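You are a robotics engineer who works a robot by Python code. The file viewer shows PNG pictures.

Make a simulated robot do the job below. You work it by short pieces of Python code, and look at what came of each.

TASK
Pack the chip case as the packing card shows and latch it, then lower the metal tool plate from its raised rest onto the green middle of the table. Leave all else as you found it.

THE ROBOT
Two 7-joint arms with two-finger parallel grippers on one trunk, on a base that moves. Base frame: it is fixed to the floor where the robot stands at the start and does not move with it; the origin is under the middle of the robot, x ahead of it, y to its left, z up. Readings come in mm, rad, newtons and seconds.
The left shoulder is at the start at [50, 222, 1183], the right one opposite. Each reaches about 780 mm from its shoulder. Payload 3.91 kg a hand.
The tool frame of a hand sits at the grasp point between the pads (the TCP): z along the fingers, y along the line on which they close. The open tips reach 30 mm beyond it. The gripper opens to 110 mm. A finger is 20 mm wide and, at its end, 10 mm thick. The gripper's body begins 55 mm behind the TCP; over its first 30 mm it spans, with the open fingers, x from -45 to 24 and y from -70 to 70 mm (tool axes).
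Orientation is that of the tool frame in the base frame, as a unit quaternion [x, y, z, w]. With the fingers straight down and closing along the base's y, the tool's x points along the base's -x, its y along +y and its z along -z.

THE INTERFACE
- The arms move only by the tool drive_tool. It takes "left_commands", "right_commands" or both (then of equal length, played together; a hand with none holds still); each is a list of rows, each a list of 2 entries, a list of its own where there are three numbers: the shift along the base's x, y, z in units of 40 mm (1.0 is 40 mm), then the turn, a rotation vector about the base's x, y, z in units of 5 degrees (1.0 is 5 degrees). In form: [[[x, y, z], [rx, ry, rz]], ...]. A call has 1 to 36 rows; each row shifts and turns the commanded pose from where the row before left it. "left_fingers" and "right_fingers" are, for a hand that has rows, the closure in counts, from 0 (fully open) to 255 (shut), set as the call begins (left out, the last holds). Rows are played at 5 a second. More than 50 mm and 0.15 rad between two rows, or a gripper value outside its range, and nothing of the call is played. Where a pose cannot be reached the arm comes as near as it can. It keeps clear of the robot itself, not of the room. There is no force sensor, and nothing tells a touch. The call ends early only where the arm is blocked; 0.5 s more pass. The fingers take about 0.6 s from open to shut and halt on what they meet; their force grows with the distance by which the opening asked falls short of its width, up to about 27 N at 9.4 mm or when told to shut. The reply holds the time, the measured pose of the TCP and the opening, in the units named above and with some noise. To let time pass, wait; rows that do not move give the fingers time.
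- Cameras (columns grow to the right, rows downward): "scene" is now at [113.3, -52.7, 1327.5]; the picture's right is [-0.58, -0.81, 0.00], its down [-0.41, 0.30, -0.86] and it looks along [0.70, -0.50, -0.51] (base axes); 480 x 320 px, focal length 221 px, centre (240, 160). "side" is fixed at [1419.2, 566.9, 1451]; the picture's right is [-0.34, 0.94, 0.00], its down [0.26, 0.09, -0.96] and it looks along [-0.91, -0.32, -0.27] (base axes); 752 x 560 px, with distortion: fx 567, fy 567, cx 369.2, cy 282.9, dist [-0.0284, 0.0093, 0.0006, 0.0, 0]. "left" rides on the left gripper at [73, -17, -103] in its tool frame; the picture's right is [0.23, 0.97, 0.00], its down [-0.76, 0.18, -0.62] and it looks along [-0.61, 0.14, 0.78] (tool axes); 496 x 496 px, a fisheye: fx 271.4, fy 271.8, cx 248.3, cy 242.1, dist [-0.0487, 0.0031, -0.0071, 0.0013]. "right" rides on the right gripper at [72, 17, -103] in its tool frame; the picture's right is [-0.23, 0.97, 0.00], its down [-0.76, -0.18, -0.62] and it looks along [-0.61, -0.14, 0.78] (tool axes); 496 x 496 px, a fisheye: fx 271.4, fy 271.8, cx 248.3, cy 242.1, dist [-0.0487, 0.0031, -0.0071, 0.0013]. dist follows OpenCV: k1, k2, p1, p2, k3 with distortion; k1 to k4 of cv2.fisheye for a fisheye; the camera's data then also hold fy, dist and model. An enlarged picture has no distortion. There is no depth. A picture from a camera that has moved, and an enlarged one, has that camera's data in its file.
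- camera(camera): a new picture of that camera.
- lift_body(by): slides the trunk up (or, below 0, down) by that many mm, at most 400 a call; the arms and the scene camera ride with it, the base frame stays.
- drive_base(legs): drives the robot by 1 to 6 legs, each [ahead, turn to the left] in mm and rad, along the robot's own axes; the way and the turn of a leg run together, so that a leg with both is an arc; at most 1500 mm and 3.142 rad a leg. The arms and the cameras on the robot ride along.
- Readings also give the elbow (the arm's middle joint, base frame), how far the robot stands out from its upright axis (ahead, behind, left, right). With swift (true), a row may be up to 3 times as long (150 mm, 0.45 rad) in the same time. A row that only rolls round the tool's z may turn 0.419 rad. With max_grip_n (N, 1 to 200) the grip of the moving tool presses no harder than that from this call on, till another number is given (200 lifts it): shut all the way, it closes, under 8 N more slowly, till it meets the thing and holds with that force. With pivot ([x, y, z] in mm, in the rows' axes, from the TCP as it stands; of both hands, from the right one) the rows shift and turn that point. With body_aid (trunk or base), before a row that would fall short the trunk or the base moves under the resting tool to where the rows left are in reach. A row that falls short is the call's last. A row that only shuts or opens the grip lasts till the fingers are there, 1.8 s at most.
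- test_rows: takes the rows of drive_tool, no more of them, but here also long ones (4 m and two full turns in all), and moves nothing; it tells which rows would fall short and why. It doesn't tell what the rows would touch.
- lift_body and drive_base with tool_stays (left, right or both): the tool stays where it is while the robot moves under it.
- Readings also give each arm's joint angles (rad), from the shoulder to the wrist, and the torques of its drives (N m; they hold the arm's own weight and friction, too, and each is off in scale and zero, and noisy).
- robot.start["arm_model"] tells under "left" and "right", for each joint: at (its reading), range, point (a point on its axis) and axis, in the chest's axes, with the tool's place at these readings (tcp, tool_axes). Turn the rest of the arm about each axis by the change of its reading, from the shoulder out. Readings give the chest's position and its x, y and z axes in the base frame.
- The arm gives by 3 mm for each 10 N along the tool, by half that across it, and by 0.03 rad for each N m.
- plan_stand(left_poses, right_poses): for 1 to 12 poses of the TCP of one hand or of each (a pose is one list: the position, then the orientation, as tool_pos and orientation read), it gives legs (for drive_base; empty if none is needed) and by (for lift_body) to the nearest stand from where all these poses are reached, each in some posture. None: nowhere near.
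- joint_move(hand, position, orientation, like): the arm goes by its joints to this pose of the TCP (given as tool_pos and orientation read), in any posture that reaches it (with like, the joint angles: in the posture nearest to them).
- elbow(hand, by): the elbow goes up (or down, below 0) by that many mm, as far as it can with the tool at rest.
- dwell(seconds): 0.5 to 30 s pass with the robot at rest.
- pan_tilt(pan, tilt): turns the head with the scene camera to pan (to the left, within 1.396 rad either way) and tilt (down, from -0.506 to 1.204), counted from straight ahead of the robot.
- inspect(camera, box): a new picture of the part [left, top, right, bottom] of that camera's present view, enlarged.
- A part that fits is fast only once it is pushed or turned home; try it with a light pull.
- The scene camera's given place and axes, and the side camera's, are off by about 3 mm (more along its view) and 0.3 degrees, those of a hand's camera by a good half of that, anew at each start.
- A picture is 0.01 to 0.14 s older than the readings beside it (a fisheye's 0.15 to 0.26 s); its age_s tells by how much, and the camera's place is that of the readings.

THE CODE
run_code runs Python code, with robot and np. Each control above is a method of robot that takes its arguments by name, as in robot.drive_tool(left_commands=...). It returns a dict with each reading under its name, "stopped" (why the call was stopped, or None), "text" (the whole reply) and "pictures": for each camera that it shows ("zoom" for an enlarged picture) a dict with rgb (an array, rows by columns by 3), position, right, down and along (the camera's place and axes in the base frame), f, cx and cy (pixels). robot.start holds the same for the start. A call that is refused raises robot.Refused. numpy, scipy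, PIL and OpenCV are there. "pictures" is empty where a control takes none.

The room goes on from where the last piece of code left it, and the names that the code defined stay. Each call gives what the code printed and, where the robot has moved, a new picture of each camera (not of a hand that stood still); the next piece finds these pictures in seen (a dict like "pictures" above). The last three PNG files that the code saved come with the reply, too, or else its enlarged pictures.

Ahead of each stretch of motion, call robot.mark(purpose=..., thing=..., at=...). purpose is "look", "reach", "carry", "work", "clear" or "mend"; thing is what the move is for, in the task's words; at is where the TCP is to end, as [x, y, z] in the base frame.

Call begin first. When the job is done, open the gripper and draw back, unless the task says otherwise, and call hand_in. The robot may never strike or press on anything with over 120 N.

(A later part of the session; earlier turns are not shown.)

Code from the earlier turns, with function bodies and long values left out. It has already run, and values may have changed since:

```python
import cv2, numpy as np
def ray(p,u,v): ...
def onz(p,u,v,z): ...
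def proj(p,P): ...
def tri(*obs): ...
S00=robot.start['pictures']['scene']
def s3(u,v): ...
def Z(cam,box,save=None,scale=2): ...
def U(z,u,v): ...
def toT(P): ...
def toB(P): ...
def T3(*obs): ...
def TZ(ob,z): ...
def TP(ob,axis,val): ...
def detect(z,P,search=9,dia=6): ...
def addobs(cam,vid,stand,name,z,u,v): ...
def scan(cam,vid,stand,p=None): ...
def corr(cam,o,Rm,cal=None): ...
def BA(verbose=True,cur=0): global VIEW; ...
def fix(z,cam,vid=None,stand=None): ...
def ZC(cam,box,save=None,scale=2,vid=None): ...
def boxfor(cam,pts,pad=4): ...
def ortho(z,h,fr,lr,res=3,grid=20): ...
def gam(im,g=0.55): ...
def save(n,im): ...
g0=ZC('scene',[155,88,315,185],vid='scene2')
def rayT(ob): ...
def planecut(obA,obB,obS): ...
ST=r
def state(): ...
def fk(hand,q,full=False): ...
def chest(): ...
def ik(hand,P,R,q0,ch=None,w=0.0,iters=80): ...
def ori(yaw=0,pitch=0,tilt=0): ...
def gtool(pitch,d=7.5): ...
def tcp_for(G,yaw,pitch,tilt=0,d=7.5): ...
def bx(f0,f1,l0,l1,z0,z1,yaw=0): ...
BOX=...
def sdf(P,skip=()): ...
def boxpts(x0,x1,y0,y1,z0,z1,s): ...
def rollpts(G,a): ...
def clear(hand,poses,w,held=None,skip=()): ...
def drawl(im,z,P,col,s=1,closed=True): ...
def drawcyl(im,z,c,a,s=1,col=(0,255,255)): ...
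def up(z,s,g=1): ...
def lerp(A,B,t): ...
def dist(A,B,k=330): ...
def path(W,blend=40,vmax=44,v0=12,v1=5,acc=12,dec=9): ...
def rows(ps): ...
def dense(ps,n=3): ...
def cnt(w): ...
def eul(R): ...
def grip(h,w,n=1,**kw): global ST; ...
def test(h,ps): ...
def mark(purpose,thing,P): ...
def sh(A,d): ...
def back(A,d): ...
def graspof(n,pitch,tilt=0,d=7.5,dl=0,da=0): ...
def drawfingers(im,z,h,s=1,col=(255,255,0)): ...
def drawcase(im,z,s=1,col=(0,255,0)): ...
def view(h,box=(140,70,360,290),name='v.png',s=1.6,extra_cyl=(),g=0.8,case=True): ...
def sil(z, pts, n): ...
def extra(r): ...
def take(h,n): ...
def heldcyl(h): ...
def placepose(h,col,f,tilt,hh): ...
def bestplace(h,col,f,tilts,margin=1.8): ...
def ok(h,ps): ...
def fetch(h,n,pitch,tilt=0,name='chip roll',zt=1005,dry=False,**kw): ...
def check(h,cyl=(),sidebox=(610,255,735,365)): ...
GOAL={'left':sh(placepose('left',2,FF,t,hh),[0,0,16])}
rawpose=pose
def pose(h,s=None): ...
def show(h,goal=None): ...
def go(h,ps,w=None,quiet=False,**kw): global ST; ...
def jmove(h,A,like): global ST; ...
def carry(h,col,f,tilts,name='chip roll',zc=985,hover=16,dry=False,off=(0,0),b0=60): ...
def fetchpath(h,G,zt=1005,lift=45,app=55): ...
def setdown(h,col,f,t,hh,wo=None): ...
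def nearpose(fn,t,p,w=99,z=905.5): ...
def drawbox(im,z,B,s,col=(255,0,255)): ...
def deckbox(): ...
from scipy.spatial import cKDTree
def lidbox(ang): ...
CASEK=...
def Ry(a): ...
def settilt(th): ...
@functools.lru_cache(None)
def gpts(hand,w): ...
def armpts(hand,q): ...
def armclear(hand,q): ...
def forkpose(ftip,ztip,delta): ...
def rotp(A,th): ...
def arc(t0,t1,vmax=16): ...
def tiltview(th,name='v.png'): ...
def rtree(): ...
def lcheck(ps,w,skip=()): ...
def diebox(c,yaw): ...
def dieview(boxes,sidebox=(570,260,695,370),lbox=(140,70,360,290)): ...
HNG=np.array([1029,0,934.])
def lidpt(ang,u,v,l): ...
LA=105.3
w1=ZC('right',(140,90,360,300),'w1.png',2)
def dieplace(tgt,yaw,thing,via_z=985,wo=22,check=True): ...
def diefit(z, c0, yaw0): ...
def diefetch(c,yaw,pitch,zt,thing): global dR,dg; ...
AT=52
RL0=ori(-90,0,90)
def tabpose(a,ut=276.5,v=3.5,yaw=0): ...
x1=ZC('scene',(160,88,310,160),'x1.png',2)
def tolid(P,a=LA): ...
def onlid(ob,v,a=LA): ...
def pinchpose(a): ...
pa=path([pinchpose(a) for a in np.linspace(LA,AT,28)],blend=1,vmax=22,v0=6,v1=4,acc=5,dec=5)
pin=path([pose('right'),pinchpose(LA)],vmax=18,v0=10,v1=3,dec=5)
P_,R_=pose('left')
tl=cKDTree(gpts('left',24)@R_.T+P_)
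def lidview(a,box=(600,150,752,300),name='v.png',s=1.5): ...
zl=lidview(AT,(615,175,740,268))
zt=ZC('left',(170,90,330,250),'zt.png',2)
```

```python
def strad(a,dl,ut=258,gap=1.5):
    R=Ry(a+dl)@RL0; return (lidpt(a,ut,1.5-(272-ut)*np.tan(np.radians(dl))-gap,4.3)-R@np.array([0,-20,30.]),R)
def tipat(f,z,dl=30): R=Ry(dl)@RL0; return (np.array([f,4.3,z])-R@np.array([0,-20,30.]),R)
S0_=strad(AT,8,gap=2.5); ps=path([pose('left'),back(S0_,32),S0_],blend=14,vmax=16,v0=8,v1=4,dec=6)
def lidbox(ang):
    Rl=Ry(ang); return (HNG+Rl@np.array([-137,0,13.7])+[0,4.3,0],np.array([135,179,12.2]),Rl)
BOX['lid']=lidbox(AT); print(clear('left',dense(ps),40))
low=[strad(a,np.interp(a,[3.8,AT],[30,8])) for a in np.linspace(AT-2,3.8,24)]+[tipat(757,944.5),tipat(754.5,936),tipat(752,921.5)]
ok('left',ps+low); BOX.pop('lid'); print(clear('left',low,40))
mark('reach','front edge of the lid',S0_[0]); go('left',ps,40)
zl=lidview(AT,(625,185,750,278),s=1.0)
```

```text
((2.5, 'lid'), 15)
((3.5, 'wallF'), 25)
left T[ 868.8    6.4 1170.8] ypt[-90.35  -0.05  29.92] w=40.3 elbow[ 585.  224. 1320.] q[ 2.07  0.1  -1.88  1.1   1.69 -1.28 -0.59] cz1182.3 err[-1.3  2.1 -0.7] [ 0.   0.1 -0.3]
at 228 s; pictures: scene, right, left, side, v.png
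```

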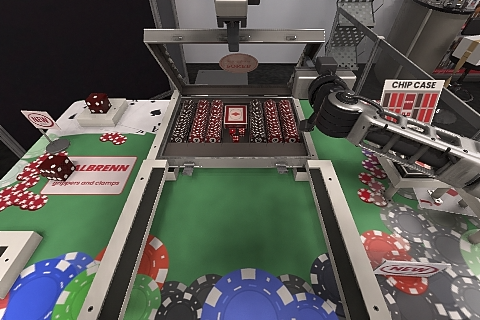

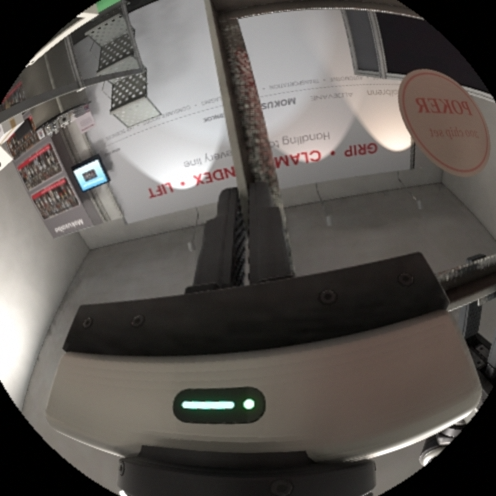

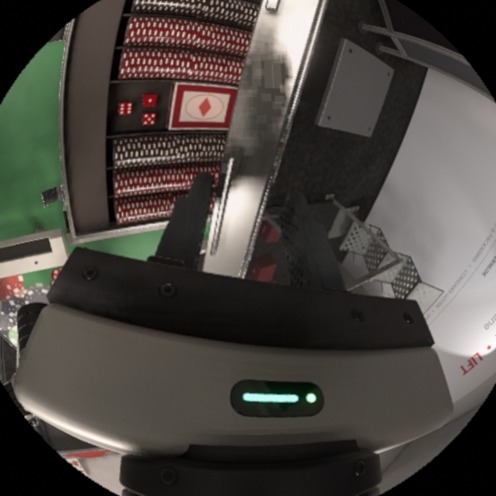

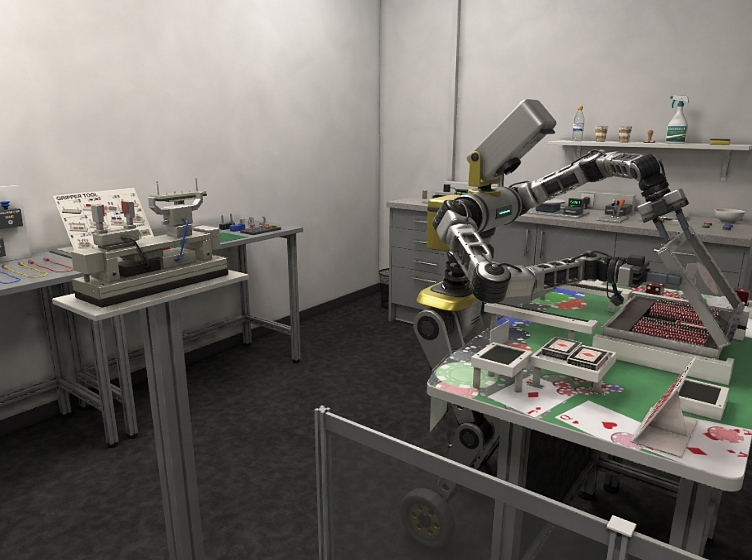

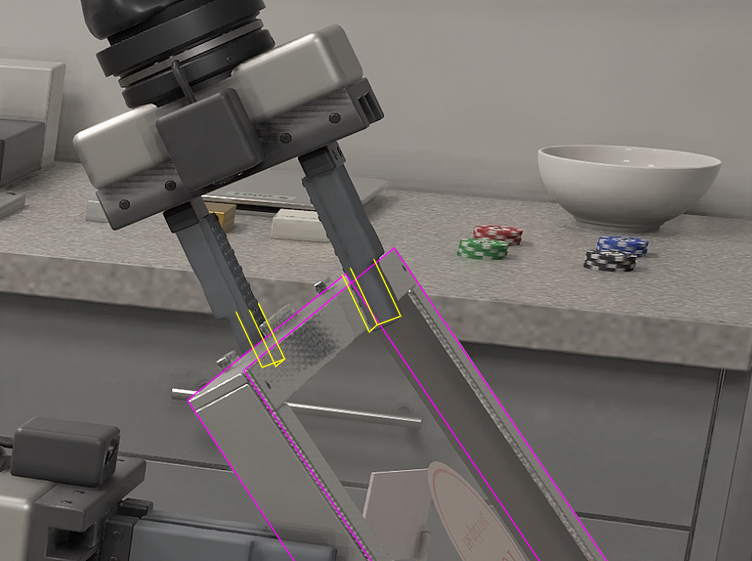

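```python
def pusher(h,f,l,z,dl=45):
    if h=='right': R=ori(90,0,-90+dl); c=np.array([0,-10,30.])
    else: R=ori(-90,0,90-dl); c=np.array([0,10,30.])
    return (np.array([f,l,z])-R@c,R)
LR=-105.3; RW=pusher('right',692,LR,935)
grip('right',26); A=pose('right')
p1=path([A,sh(A,[-48,0,-12])],v0=10,v1=16,vmax=22)
p2=path([p1[-1],(np.array([760,-165,1050.]),ori(25,62,-22)),RW],blend=60,v0=18)
BOX['lid']=lidbox(AT); print(clear('right',dense(p1)[6:],26),clear('right',dense(p2),26)); BOX.pop('lid'); ok('right',p1+p2[1:])
P_,R_=pose('left'); tl=cKDTree(gpts('left',40)@R_.T+P_); print(min(tl.query(gpts('right',26)@R.T+P)[0].min() for P,R in p1+p2))
tr=cKDTree(gpts('right',0)@RW[1].T+RW[0]); print('left lowering vs right',min(tr.query(gpts('left',40)@R.T+P)[0].min() for P,R in low))
mark('reach','right latch',RW[0]); go('right',p1,quiet=True); go('right',path([pose('right'),(np.array([760,-165,1050.]),ori(25,62,-22)),RW],blend=60,v0=18),0,max_grip_n=200)
zl=lidview(AT,(625,185,750,278),s=1.0)
zr=ZC('right',(150,70,350,280),'zr.png',2)
```

```text
right width 26.1
((3.7, 'lid'), 0) ((18.6, 'latchR'), 37)
99.88480903269792
left lowering vs right 20.07478870212106
right T[ 663.4 -105.5  949.8] ypt[ 90.4   -0.45 -45.03] w=0.2 elbow[ 571. -389. 1118.] q[ 1.32  0.62 -1.77  2.36  0.42 -1.66  0.21] cz1182.0 err[-0.3 -0.2  0.7] [-0.3 -0.   0.1]
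at 234 s; pictures: scene, right, side, v.png, zr.png
```

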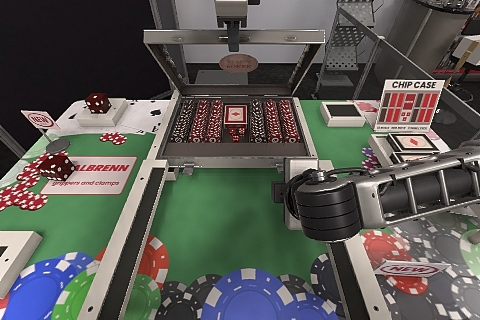

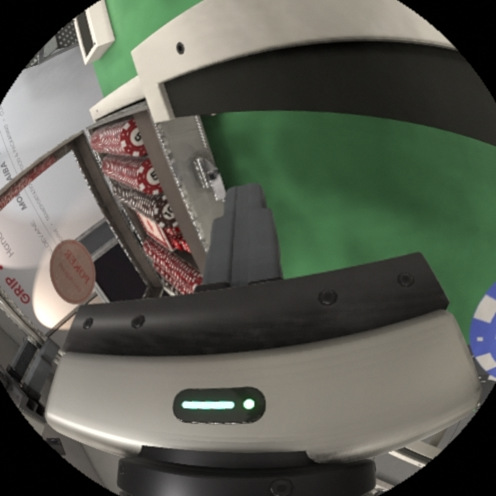

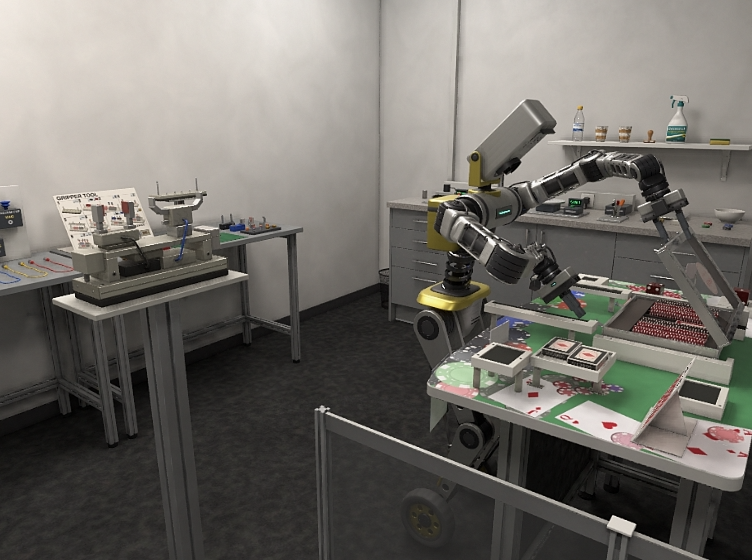

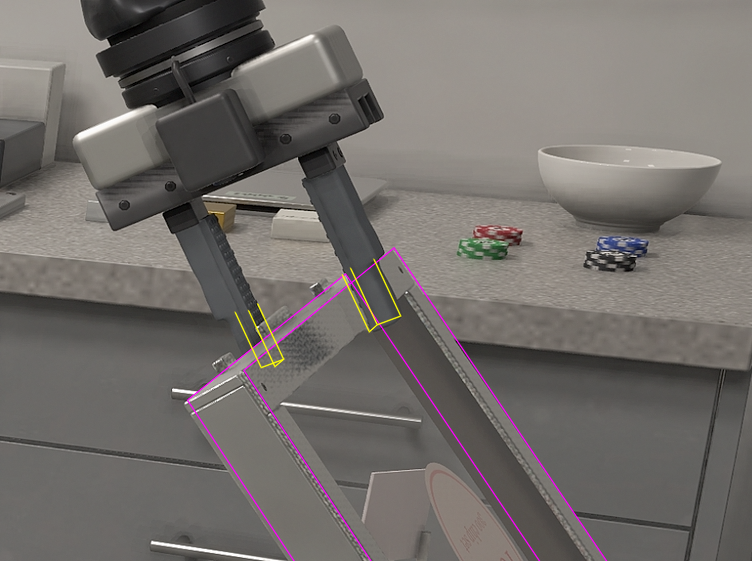

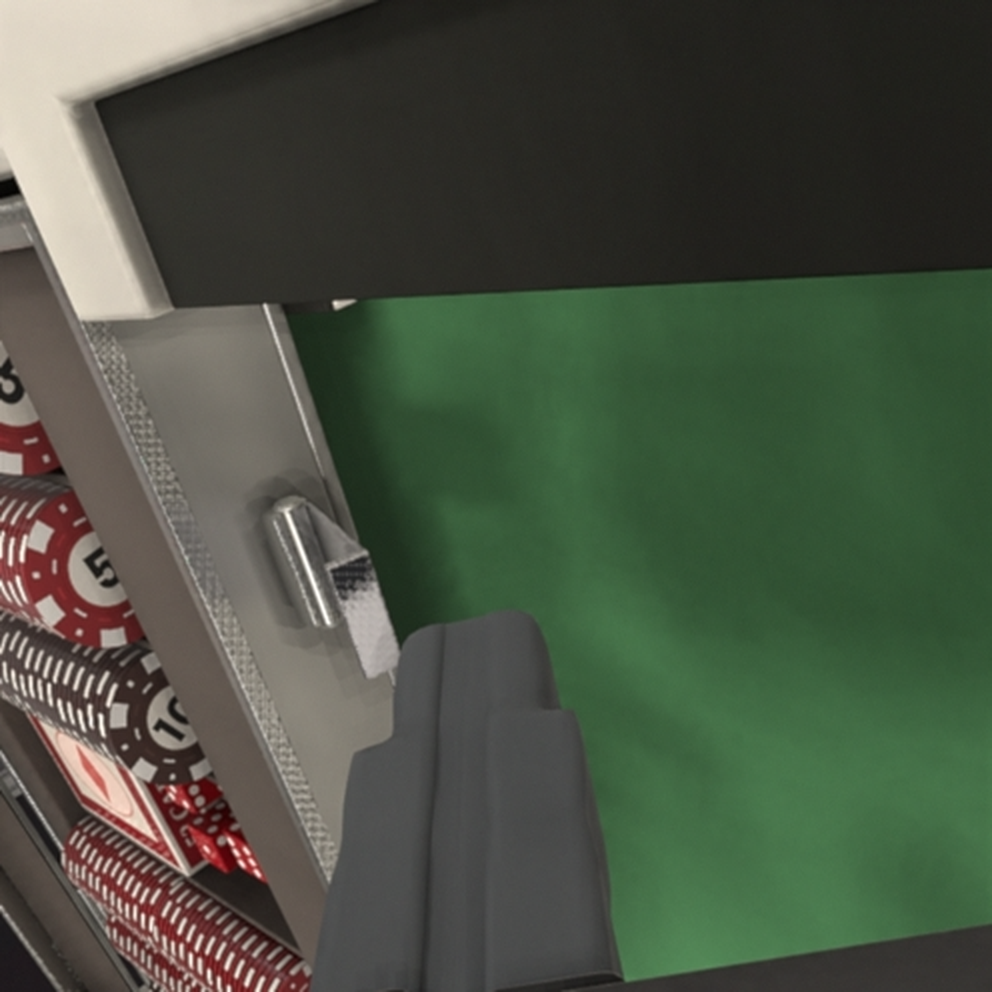

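```python
W=[pose('left')]+[strad(a,np.interp(a,[3.8,AT],[30,8]),gap=2) for a in np.linspace(AT-2,4.0,24)]
ps=path(W,blend=1,vmax=26,v0=6,v1=4,acc=6,dec=4)
mark('work','close the lid of the chip case',tipat(752,921.5)[0]); go('left',ps)
ims=[]
for cam,box,s in (('side',(565,270,690,363),1.0),('left',(150,80,350,280),1.13)):
    z=ZC(cam,box); im=up(z,s,0.8); drawfingers(im,z,'left',s); drawbox(im,z,lidbox(3.6),s); ims.append(im[:560])
save('v.png',np.hstack(ims))
```

```text
left T[757.4   3.6 976.7] ypt[-89.54   0.5   56.02] w=41.0 elbow[ 607.  226. 1269.] q[ 1.9   0.1  -2.25  1.96  0.65 -1.28  0.67] cz1182.3 err[ 0.1 -0.7 -0.1] [-0.3  0.1  0.1]
at 237 s; pictures: scene, left, side, v.png
```

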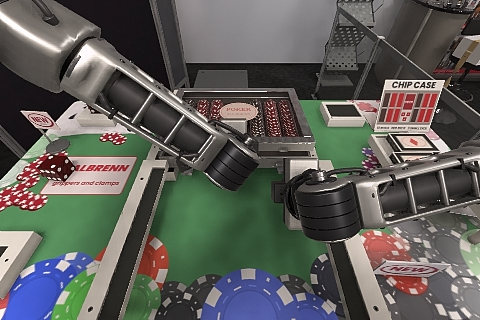

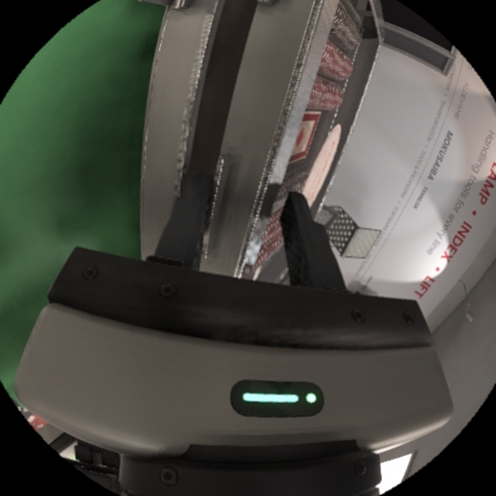

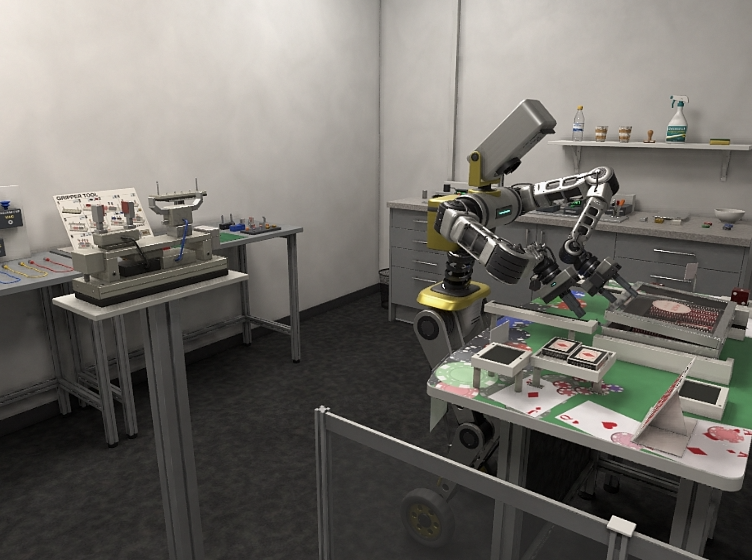

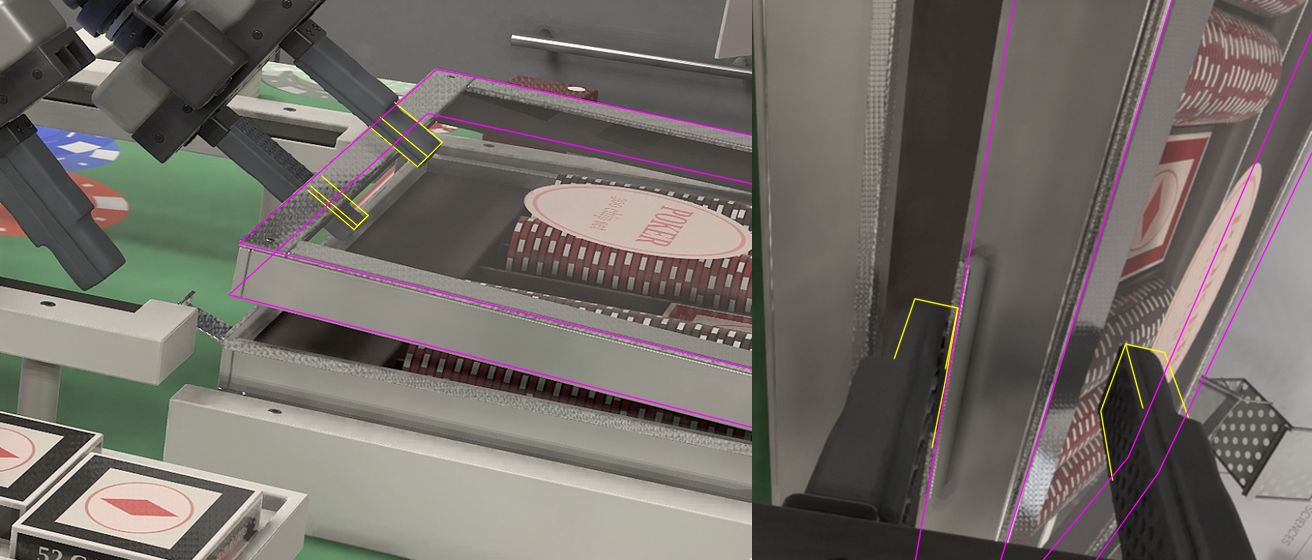

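```python
ps=path([pose('left'),tipat(757,944.5),tipat(754.5,936),tipat(752,920.5)],blend=3,vmax=6,v0=4,v1=3)
go('left',ps)
ims=[]
for cam,box,s in (('side',(565,270,690,363),1.0),('right',(150,80,350,280),1.13)):
    z=ZC(cam,box); im=up(z,s,0.8); drawbox(im,z,lidbox(-0.6),s); ims.append(im[:560])
save('v.png',np.hstack(ims))
zr=ZC('right',(160,130,245,215),'zr.png',2)
```

```text
left T[737.9   3.7 958.1] ypt[-89.8    0.28  60.93] w=41.5 elbow[ 616.  221. 1241.] q[ 1.8   0.07 -2.27  2.    0.5  -1.44  0.75] cz1184.3 err[ 1.9 -0.6  5.3] [-0.1 -0.9 -0. ]
at 239 s; pictures: scene, left, side, v.png, zr.png
```

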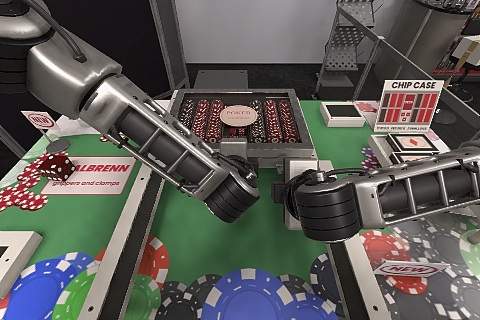

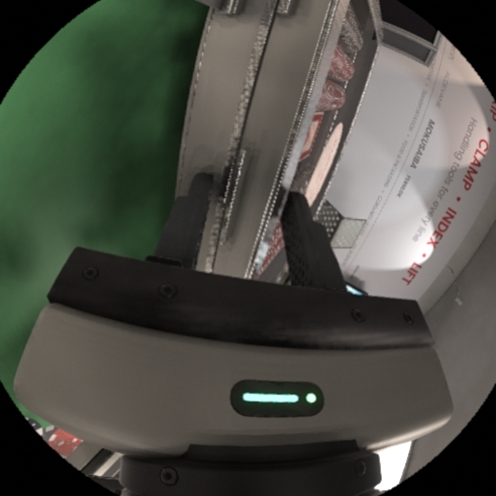

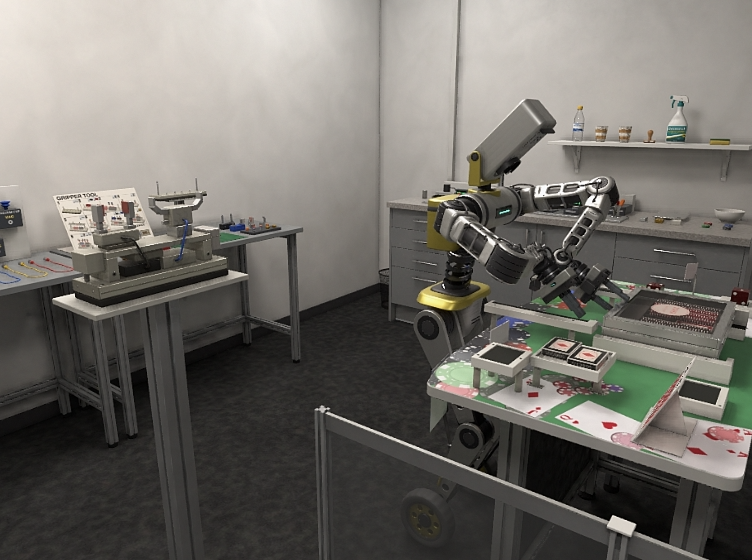

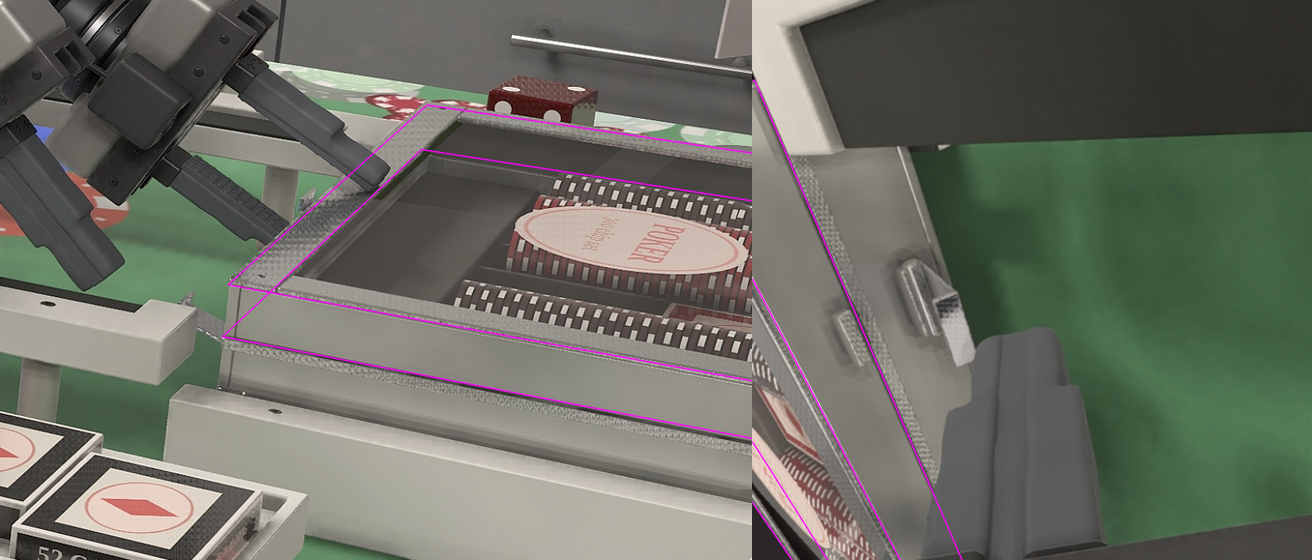

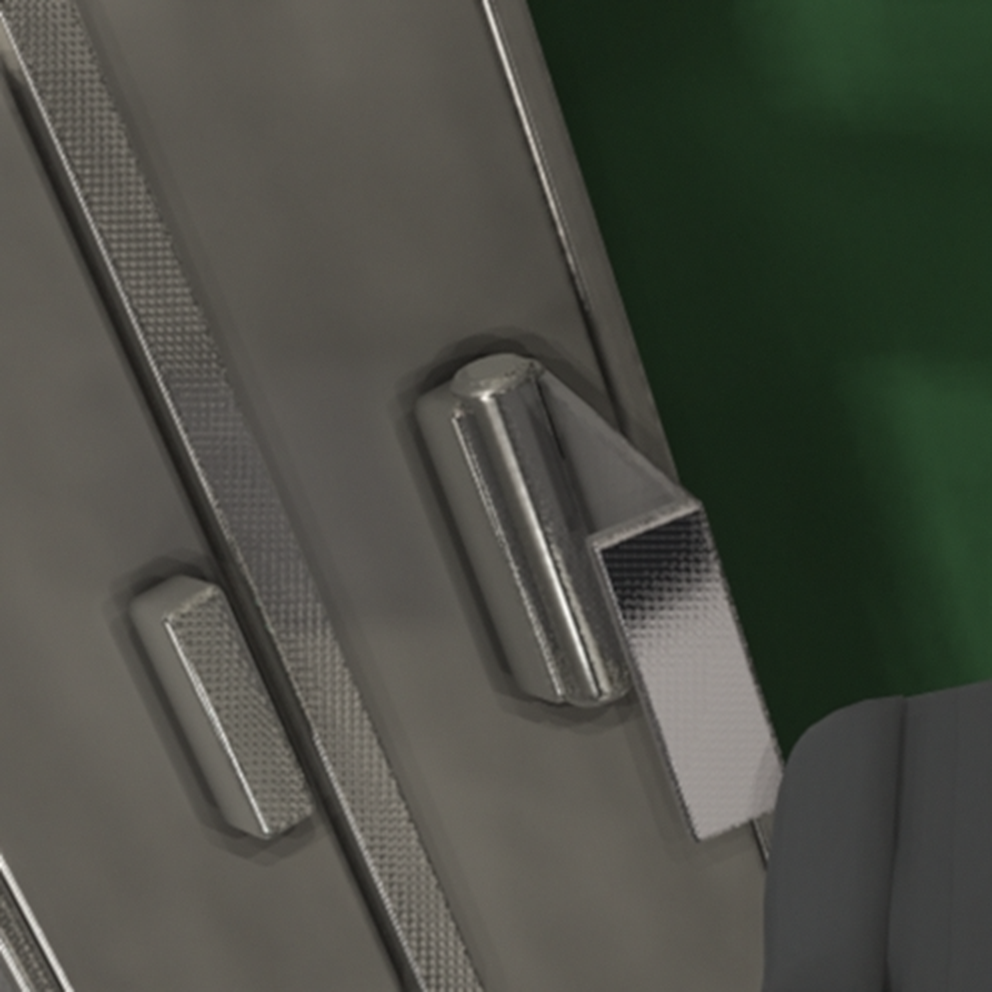

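```python
print('pivot end',T3(U(zr,485,378),U(x1,810,580)),'hook tip',T3(U(zr,590,543),U(g0,1197,813)), 'hook tip L',T3(U(zr,697,840),U(g0,1110,813)))
for l in(-116.3,-117.5): print(l,[TP(U(zr,*p),1,l) for p in [(485,378),(703,507),(590,543),(540,368)]])
print('catch',[TP(U(zr,*p),0,752.5) for p in [(165,620),(268,838),(218,586)]])
print('side: left latch',end=' '); zs=ZC('side',(560,270,685,363)); 
ims=ZC('left',(200,0,320,60),'zq.png',1)
```

```text
pivot end (array([ 749.7, -118.1,  913. ]), [1.0, 1.0]) hook tip (array([ 715.7, -116.2,  926.1]), [2.2, 2.2]) hook tip L (array([716.2, -94.7, 925.4]), [2.2, 2.2])
-116.3 [array([ 752.8, -116.3,  910.3]), array([ 715.5, -116.3,  919.8]), array([ 719.3, -116.3,  926.1]), array([ 749.3, -116.3,  907.6])]
-117.5 [array([ 749.4, -117.5,  912.2]), array([ 712.9, -117.5,  921.6]), array([ 716.6, -117.5,  927.7]), array([ 746.1, -117.5,  909.6])]
catch [array([ 752.5, -112.2,  940.4]), array([752.5, -94.6, 940.1]), array([ 752.5, -112.5,  935.9])]
side: left latch
at 239 s; pictures: zq.png
```

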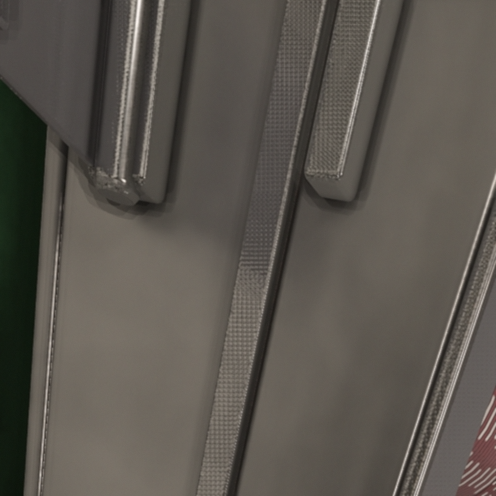

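```python
ARC=[(703,906),(721,907),(724,915),(726.5,923),(731.5,931),(739,936.5),(747,938.5),(752.5,939)]
ps=path([pose('right')]+[pusher('right',f,LR,z) for f,z in ARC],blend=[10,5,3,3,3,3,3],vmax=9,v0=9,v1=2.5,dec=2)
print(len(ps),clear('right',dense(ps),0,skip=('latchR',))); ok('right',ps)
P_,R_=rawpose('left'); tl=cKDTree(gpts('left',40)@R_.T+P_); print(min(tl.query(gpts('right',0)@R.T+P)[0].min() for P,R in ps))
tq=np.array(ST['right_joint torques'])
mark('work','right latch',ps[-1][0]); go('right',ps); print(np.array(ST['right_joint torques'])-tq)
a=ZC('side',(565,280,690,373)); b=ZC('right',(170,120,290,240))
save('v.png',np.hstack([up(a,1,0.8)[:560],up(b,1.13,0.8)[:560]]))
```

```text
14 ((7.7, 'wallF'), 39)
19.124965389594855
right T[ 720.8 -106.1  950.6] ypt[ 90.39  -0.38 -44.66] w=0.2 elbow[ 570. -391. 1130.] q[ 1.37  0.63 -1.74  2.18  0.49 -1.48  0.1 ] cz1183.4 err[-3.4 -0.8 -2.5] [-0.3  0.3  0.1]
[ 3.38  0.03  2.03 -2.95 -1.16  0.2  -0.02]
at 242 s; pictures: scene, right, side, v.png
```

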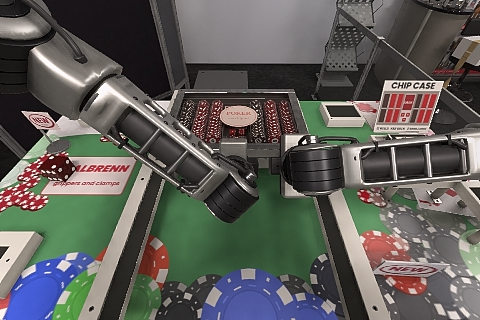

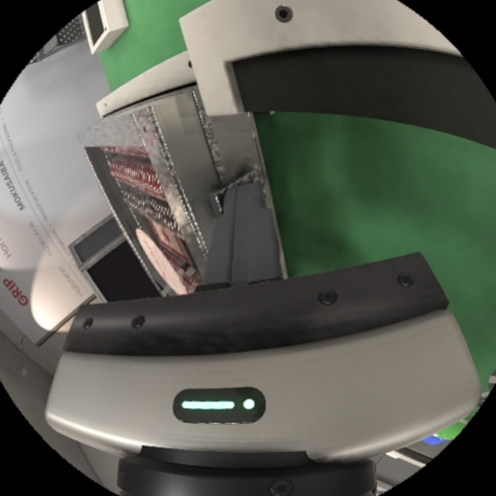

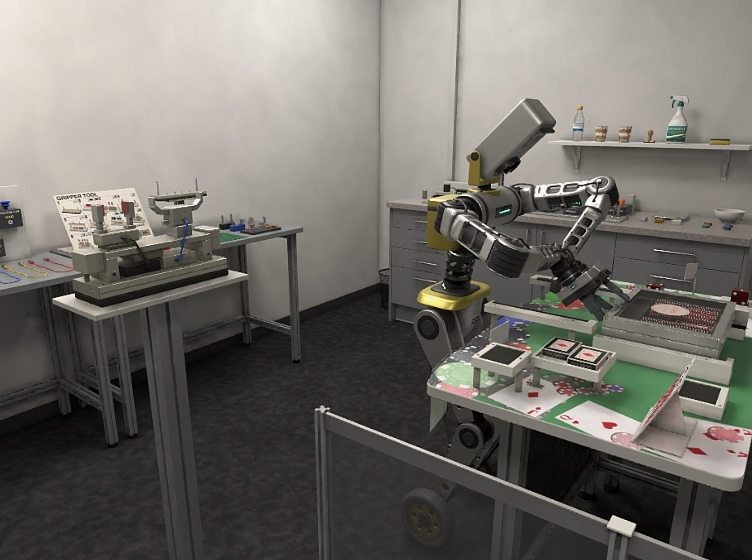

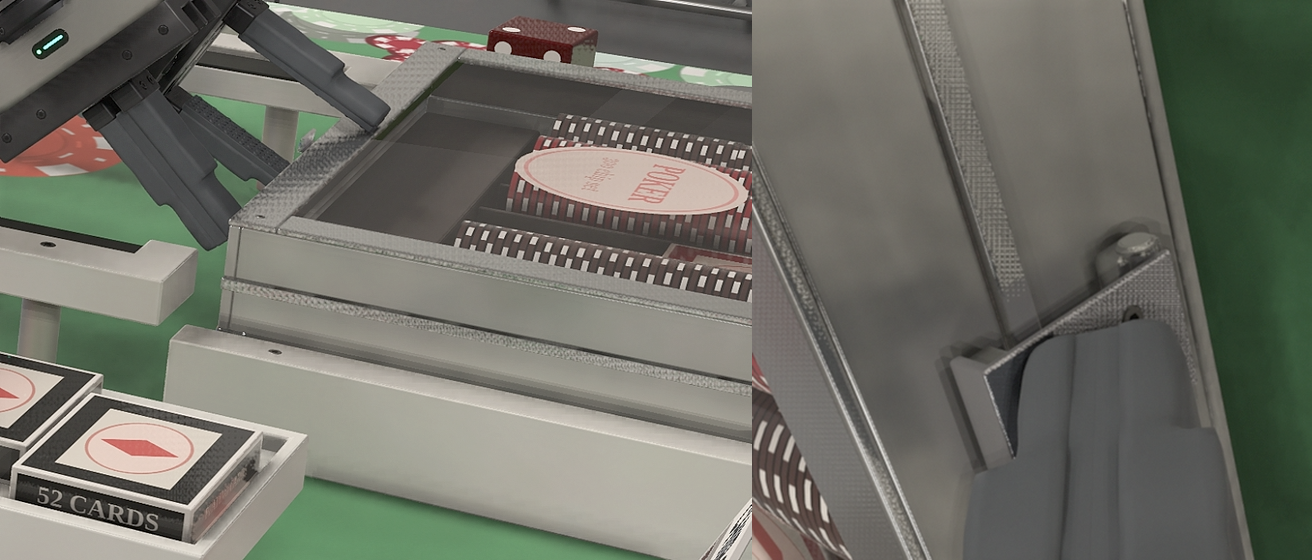

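```python
c_=ZC('right',(195,150,280,235),'zr.png',2); b['scale']=1.13
for l in(-116.3,-117.5): print(l,[TP(U(b,*p),1,l) for p in [(382,243),(417,250),(233,372),(197,358)]])
```

```text
-116.3 [array([ 751. , -116.3,  913. ]), array([ 744. , -116.3,  913.2]), array([ 743.6, -116.3,  947.7]), array([ 751.5, -116.3,  947.3])]
-117.5 [array([ 748.8, -117.5,  915. ]), array([ 741.9, -117.5,  915.2]), array([ 741.5, -117.5,  949. ]), array([ 749.3, -117.5,  948.6])]
at 242 s; pictures: zr.png
```

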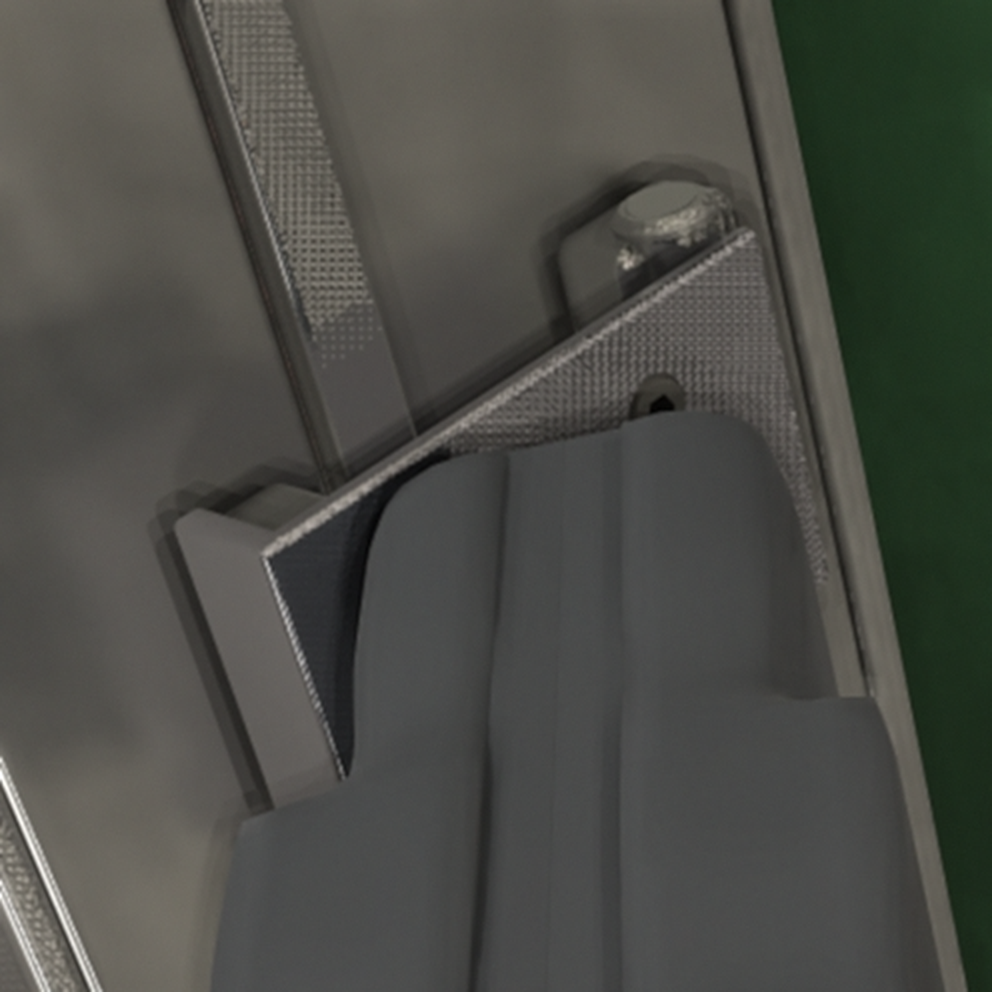

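```python
RW2=pusher('right',715,LR,945)
mark('clear','right latch',RW2[0]); go('right',path([GOAL['right'],RW2],vmax=16,v0=8))
LL=112; A=GOAL['left']
p1=path([A,sh(A,[-4,0,9]),sh(A,[-34,8,14])],blend=4,v0=7,v1=14,vmax=18)
W2=[pusher('left',696,LL-10,935),pusher('left',698,LL,918)]+[pusher('left',f,LL,z) for f,z in ARC]
p2=path([p1[-1],pusher('left',697,LL-30,940),pusher('left',700,LL,908)],blend=25,v0=14,v1=6,vmax=30)
p3=path([p2[-1]]+[pusher('left',f,LL,z) for f,z in ARC[1:]],blend=[5,3,3,3,3,3],vmax=9,v0=9,v1=2.5,dec=2)
BOX['lid']=lidbox(-0.6); BOX['latchR']=bx(746,757,-117,-93,909,948)
print(clear('left',dense(p1)[4:],40),clear('left',dense(p2),10),clear('left',dense(p3),0,skip=('latchL',))); ok('left',p1+p2[1:]+p3[1:])
mark('reach','left latch',p2[-1][0]); go('left',p1,quiet=True)
go('left',path([pose('left'),pusher('left',697,LL-30,940),pusher('left',700,LL,908)],blend=25,v0=14,v1=6,vmax=30),0,max_grip_n=200)
tq=np.array(ST['left_joint torques'])
mark('work','left latch',p3[-1][0]); go('left',path([pose('left')]+[pusher('left',f,LL,z) for f,z in ARC[1:]],blend=[5,3,3,3,3,3],vmax=9,v0=9,v1=2.5,dec=2)); print(np.array(ST['left_joint torques'])-tq)
a=ZC('right',(160,120,280,240)); b=ZC('left',(205,130,325,250))
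save('v.png',np.hstack([up(a,1.3,0.8),up(b,1.3,0.8)]))
```

```text
right T[ 685.7 -105.5  959.1] ypt[ 90.27  -0.13 -45.1 ] w=0.2 elbow[ 569. -391. 1125.] q[ 1.35  0.63 -1.74  2.3   0.46 -1.6   0.16] cz1183.4 err[-1.  -0.2 -0. ] [-0.1 -0.1  0.2]
((4.5, 'lid'), 0) ((7.5, 'latchL'), 21) ((4.4, 'lid'), 30)
left T[673.3 110.7 921.2] ypt[-90.4   -0.21  45.48] w=0.1 elbow[ 582.  356. 1201.] q[ 1.69  0.55 -2.24  2.33  0.42 -1.39  0.53] cz1182.7 err[ 1.6 -1.3 -0.9] [ 0.1 -0.5 -0.3]
left T[720.5 114.1 949.8] ypt[-90.39  -0.37  44.21] w=0.1 elbow[ 574.  366. 1225.] q[ 1.79  0.59 -2.18  2.21  0.59 -1.24  0.37] cz1181.8 err[-3.7  2.1 -3.3] [ 0.3  0.8 -0.1]
[ 3.52 -0.18  2.54 -2.85 -0.98  0.17 -0.17]
at 249 s; pictures: scene, right, left, side, v.png
```

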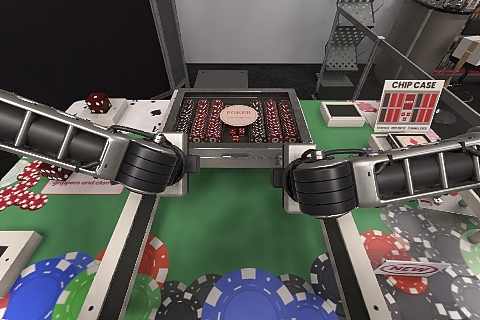

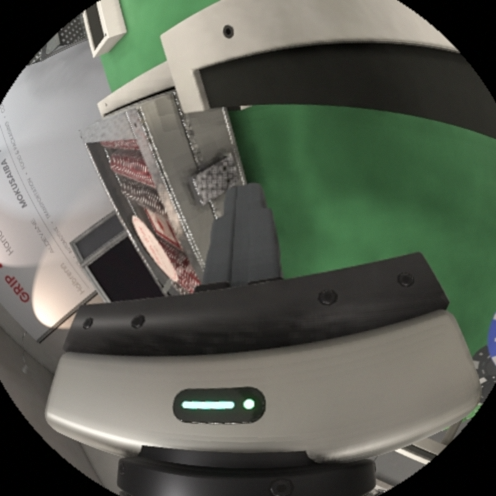

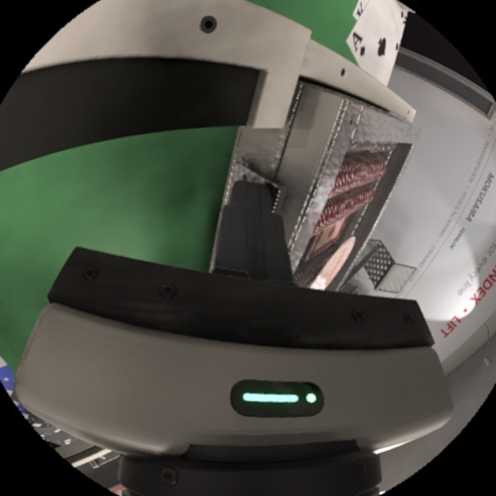

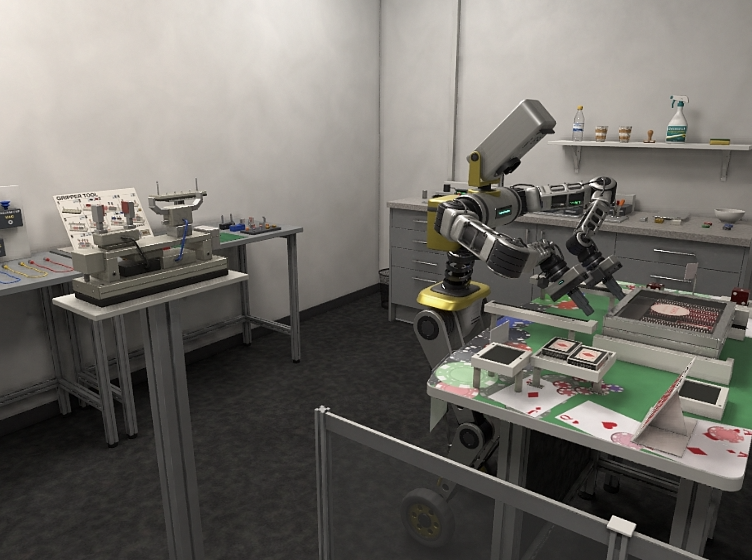

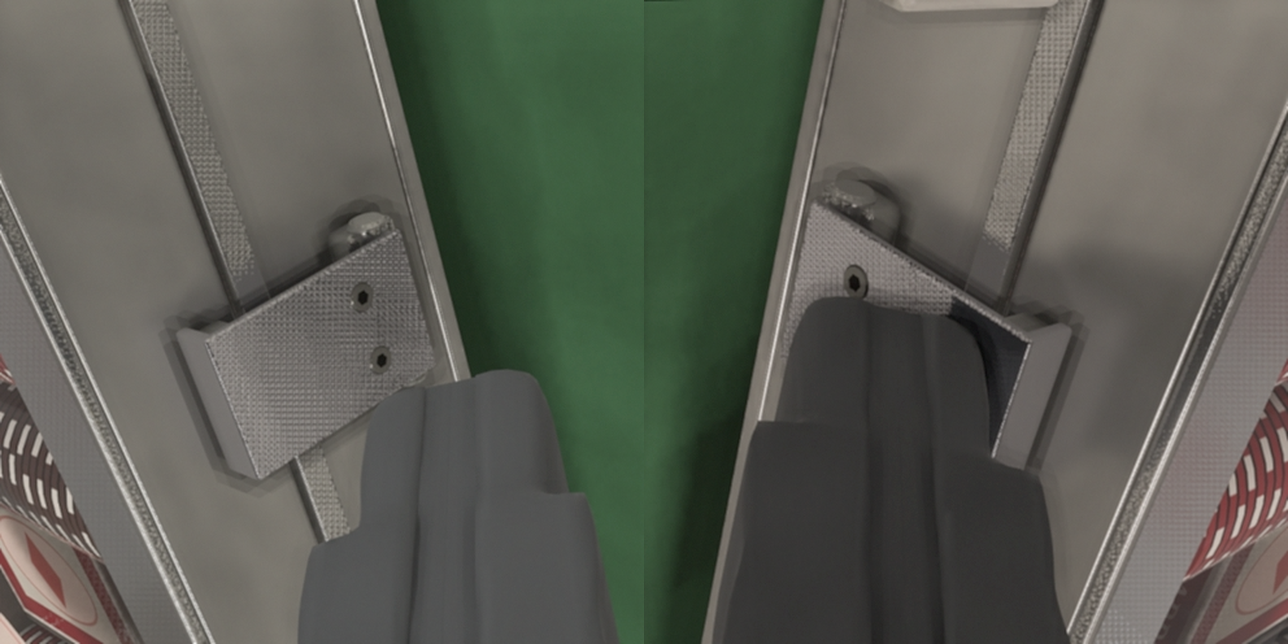

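```python
BOX['latchL']=bx(746,757,100,124,909,948)
A=GOAL['left']
ps=path([A,sh(A,[-22,0,0]),pusher('left',735,14,931,22),pusher('left',755,12,930.5,22)],blend=[12,14],vmax=26,v0=8,v1=3,dec=6)
pu=path([ps[-1],pusher('left',755.3,12,943,22)],vmax=4,v0=4,v1=3)
print(clear('left',dense(ps)[4:],0)); ok('left',ps+pu[1:])
P_,R_=rawpose('right'); tr=cKDTree(gpts('right',0)@R_.T+P_); print(min(tr.query(gpts('left',0)@R.T+P)[0].min() for P,R in ps))
mark('work','light pull on the latched lid',pu[-1][0]); go('left',ps); tq=np.array(ST['left_joint torques']); a0=ZC('right',(150,120,290,260))
go('left',path([pose('left'),pu[-1]],vmax=4,v0=4,v1=3)); print(np.array(ST['left_joint torques'])-tq)
a=ZC('right',(150,120,290,260)); b=ZC('left',(170,0,330,230))
save('v.png',np.hstack([up(a0,1,0.8),up(a,1,0.8),up(b,1,0.8)]))
```

```text
((1.0, 'wallF'), 26)
27.34975349806402
left T[724.3  11.7 931.5] ypt[-89.63   0.11  68.16] w=0.1 elbow[ 620.  242. 1162.] q[ 1.54  0.15 -2.21  2.    0.19 -1.67  0.66] cz1181.6 err[ 0.9 -0.3 -1. ] [-0.  -0.2  0.3]
left T[725.   12.5 939.8] ypt[-90.23  -0.3   67.3 ] w=0.1 elbow[ 617.  242. 1169.] q[ 1.56  0.16 -2.19  2.02  0.22 -1.66  0.64] cz1182.3 err[ 1.3  0.5 -5.2] [0.1 0.7 0. ]
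[ 3.13  0.62  1.87 -0.4  -0.99 -1.34  0.03]
at 252 s; pictures: scene, left, side, v.png
```

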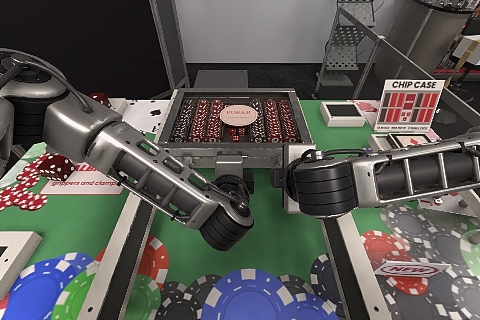

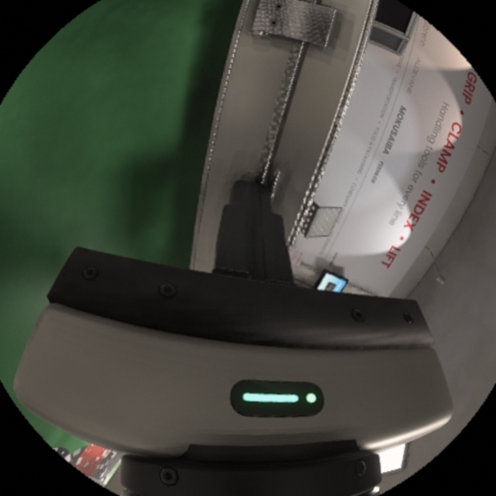

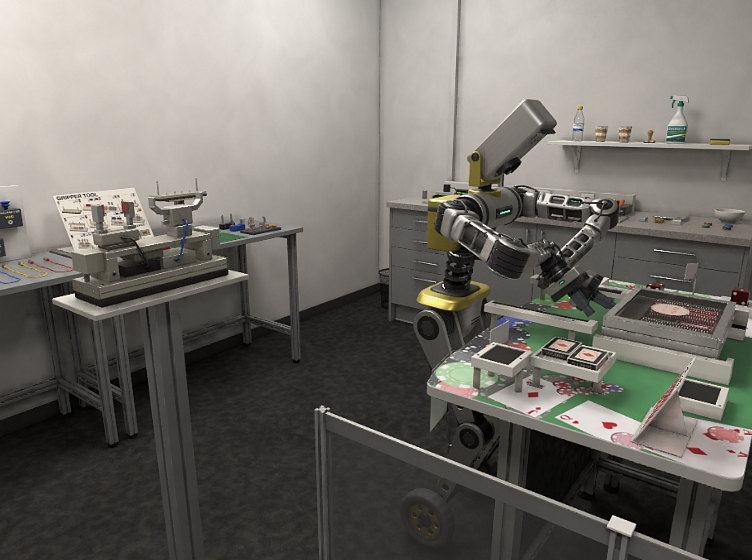

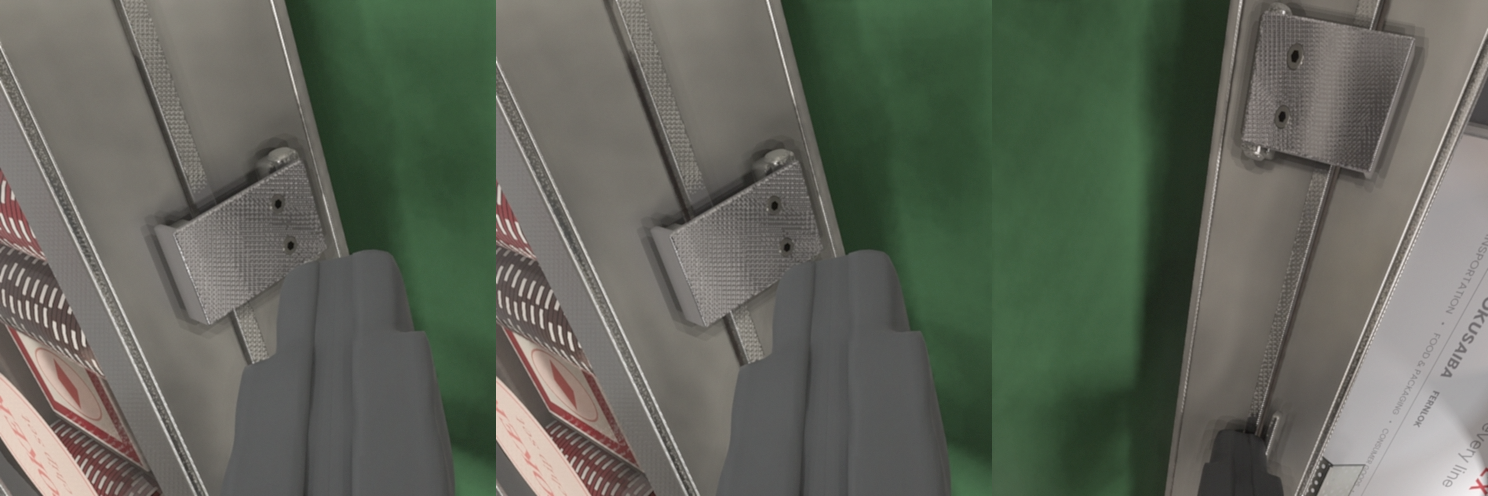

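```python
import inspect as _i
s=robot.camera(camera='side')['pictures']['side']
save('side.png',cv2.resize(s['rgb'],None,fx=2,fy=2,interpolation=cv2.INTER_CUBIC))
print(S00.keys() if hasattr(S00,'keys') else type(S00))
p=robot.start['pictures']
print(p.keys())
save('sc0.png',cv2.resize(p['scene']['rgb'],None,fx=3,fy=3,interpolation=cv2.INTER_CUBIC))
print(robot.start['text'])
```

```text
dict_keys(['position', 'right', 'down', 'along', 'f', 'cx', 'cy', 'age_s', 'rgb'])
dict_keys(['scene', 'right', 'left', 'side'])
t: 0.0
left_tool_pos: [340.0, -37.7, 1312.5]
left_orientation: [0.0, 1.0, -0.001, -0.001]
left_gripper_width: 109.9
left_joint angles: [2.292, 0.047, -1.396, 1.218, 2.225, -1.958, 1.372]
left_joint torques: [8.41, 4.82, 3.84, -1.3, -0.09, -0.04, 0.13]
left_elbow: [272.9, 216.1, 1384.3]
right_tool_pos: [306.8, -332.4, 1346.1]
right_orientation: [0.001, 1.0, 0.001, 0.001]
right_gripper_width: 109.9
right_joint angles: [0.024, 2.398, 0.527, 1.529, 2.47, -1.97, 0.382]
right_joint torques: [4.65, 7.16, 2.5, -2.9, -0.02, -0.05, -0.06]
right_elbow: [60.7, -417.0, 1407.1]
trunk travel left (down, up): [-425.0, 57.0]
robot x, y, heading: [0.5, 2.5, -0.001]
stands out: [385.0, 293.0, 293.0, 488.0]
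chest position: [-0.5, -0.5, 1183.2]
chest axes: [[1.0, 0.0, 0.0], [0.0, 1.0, 0.0], [0.0, 0.0, 1.0]]
head pan, tilt: [-0.623, 0.531]
at 252 s; pictures: side.png, sc0.png
```

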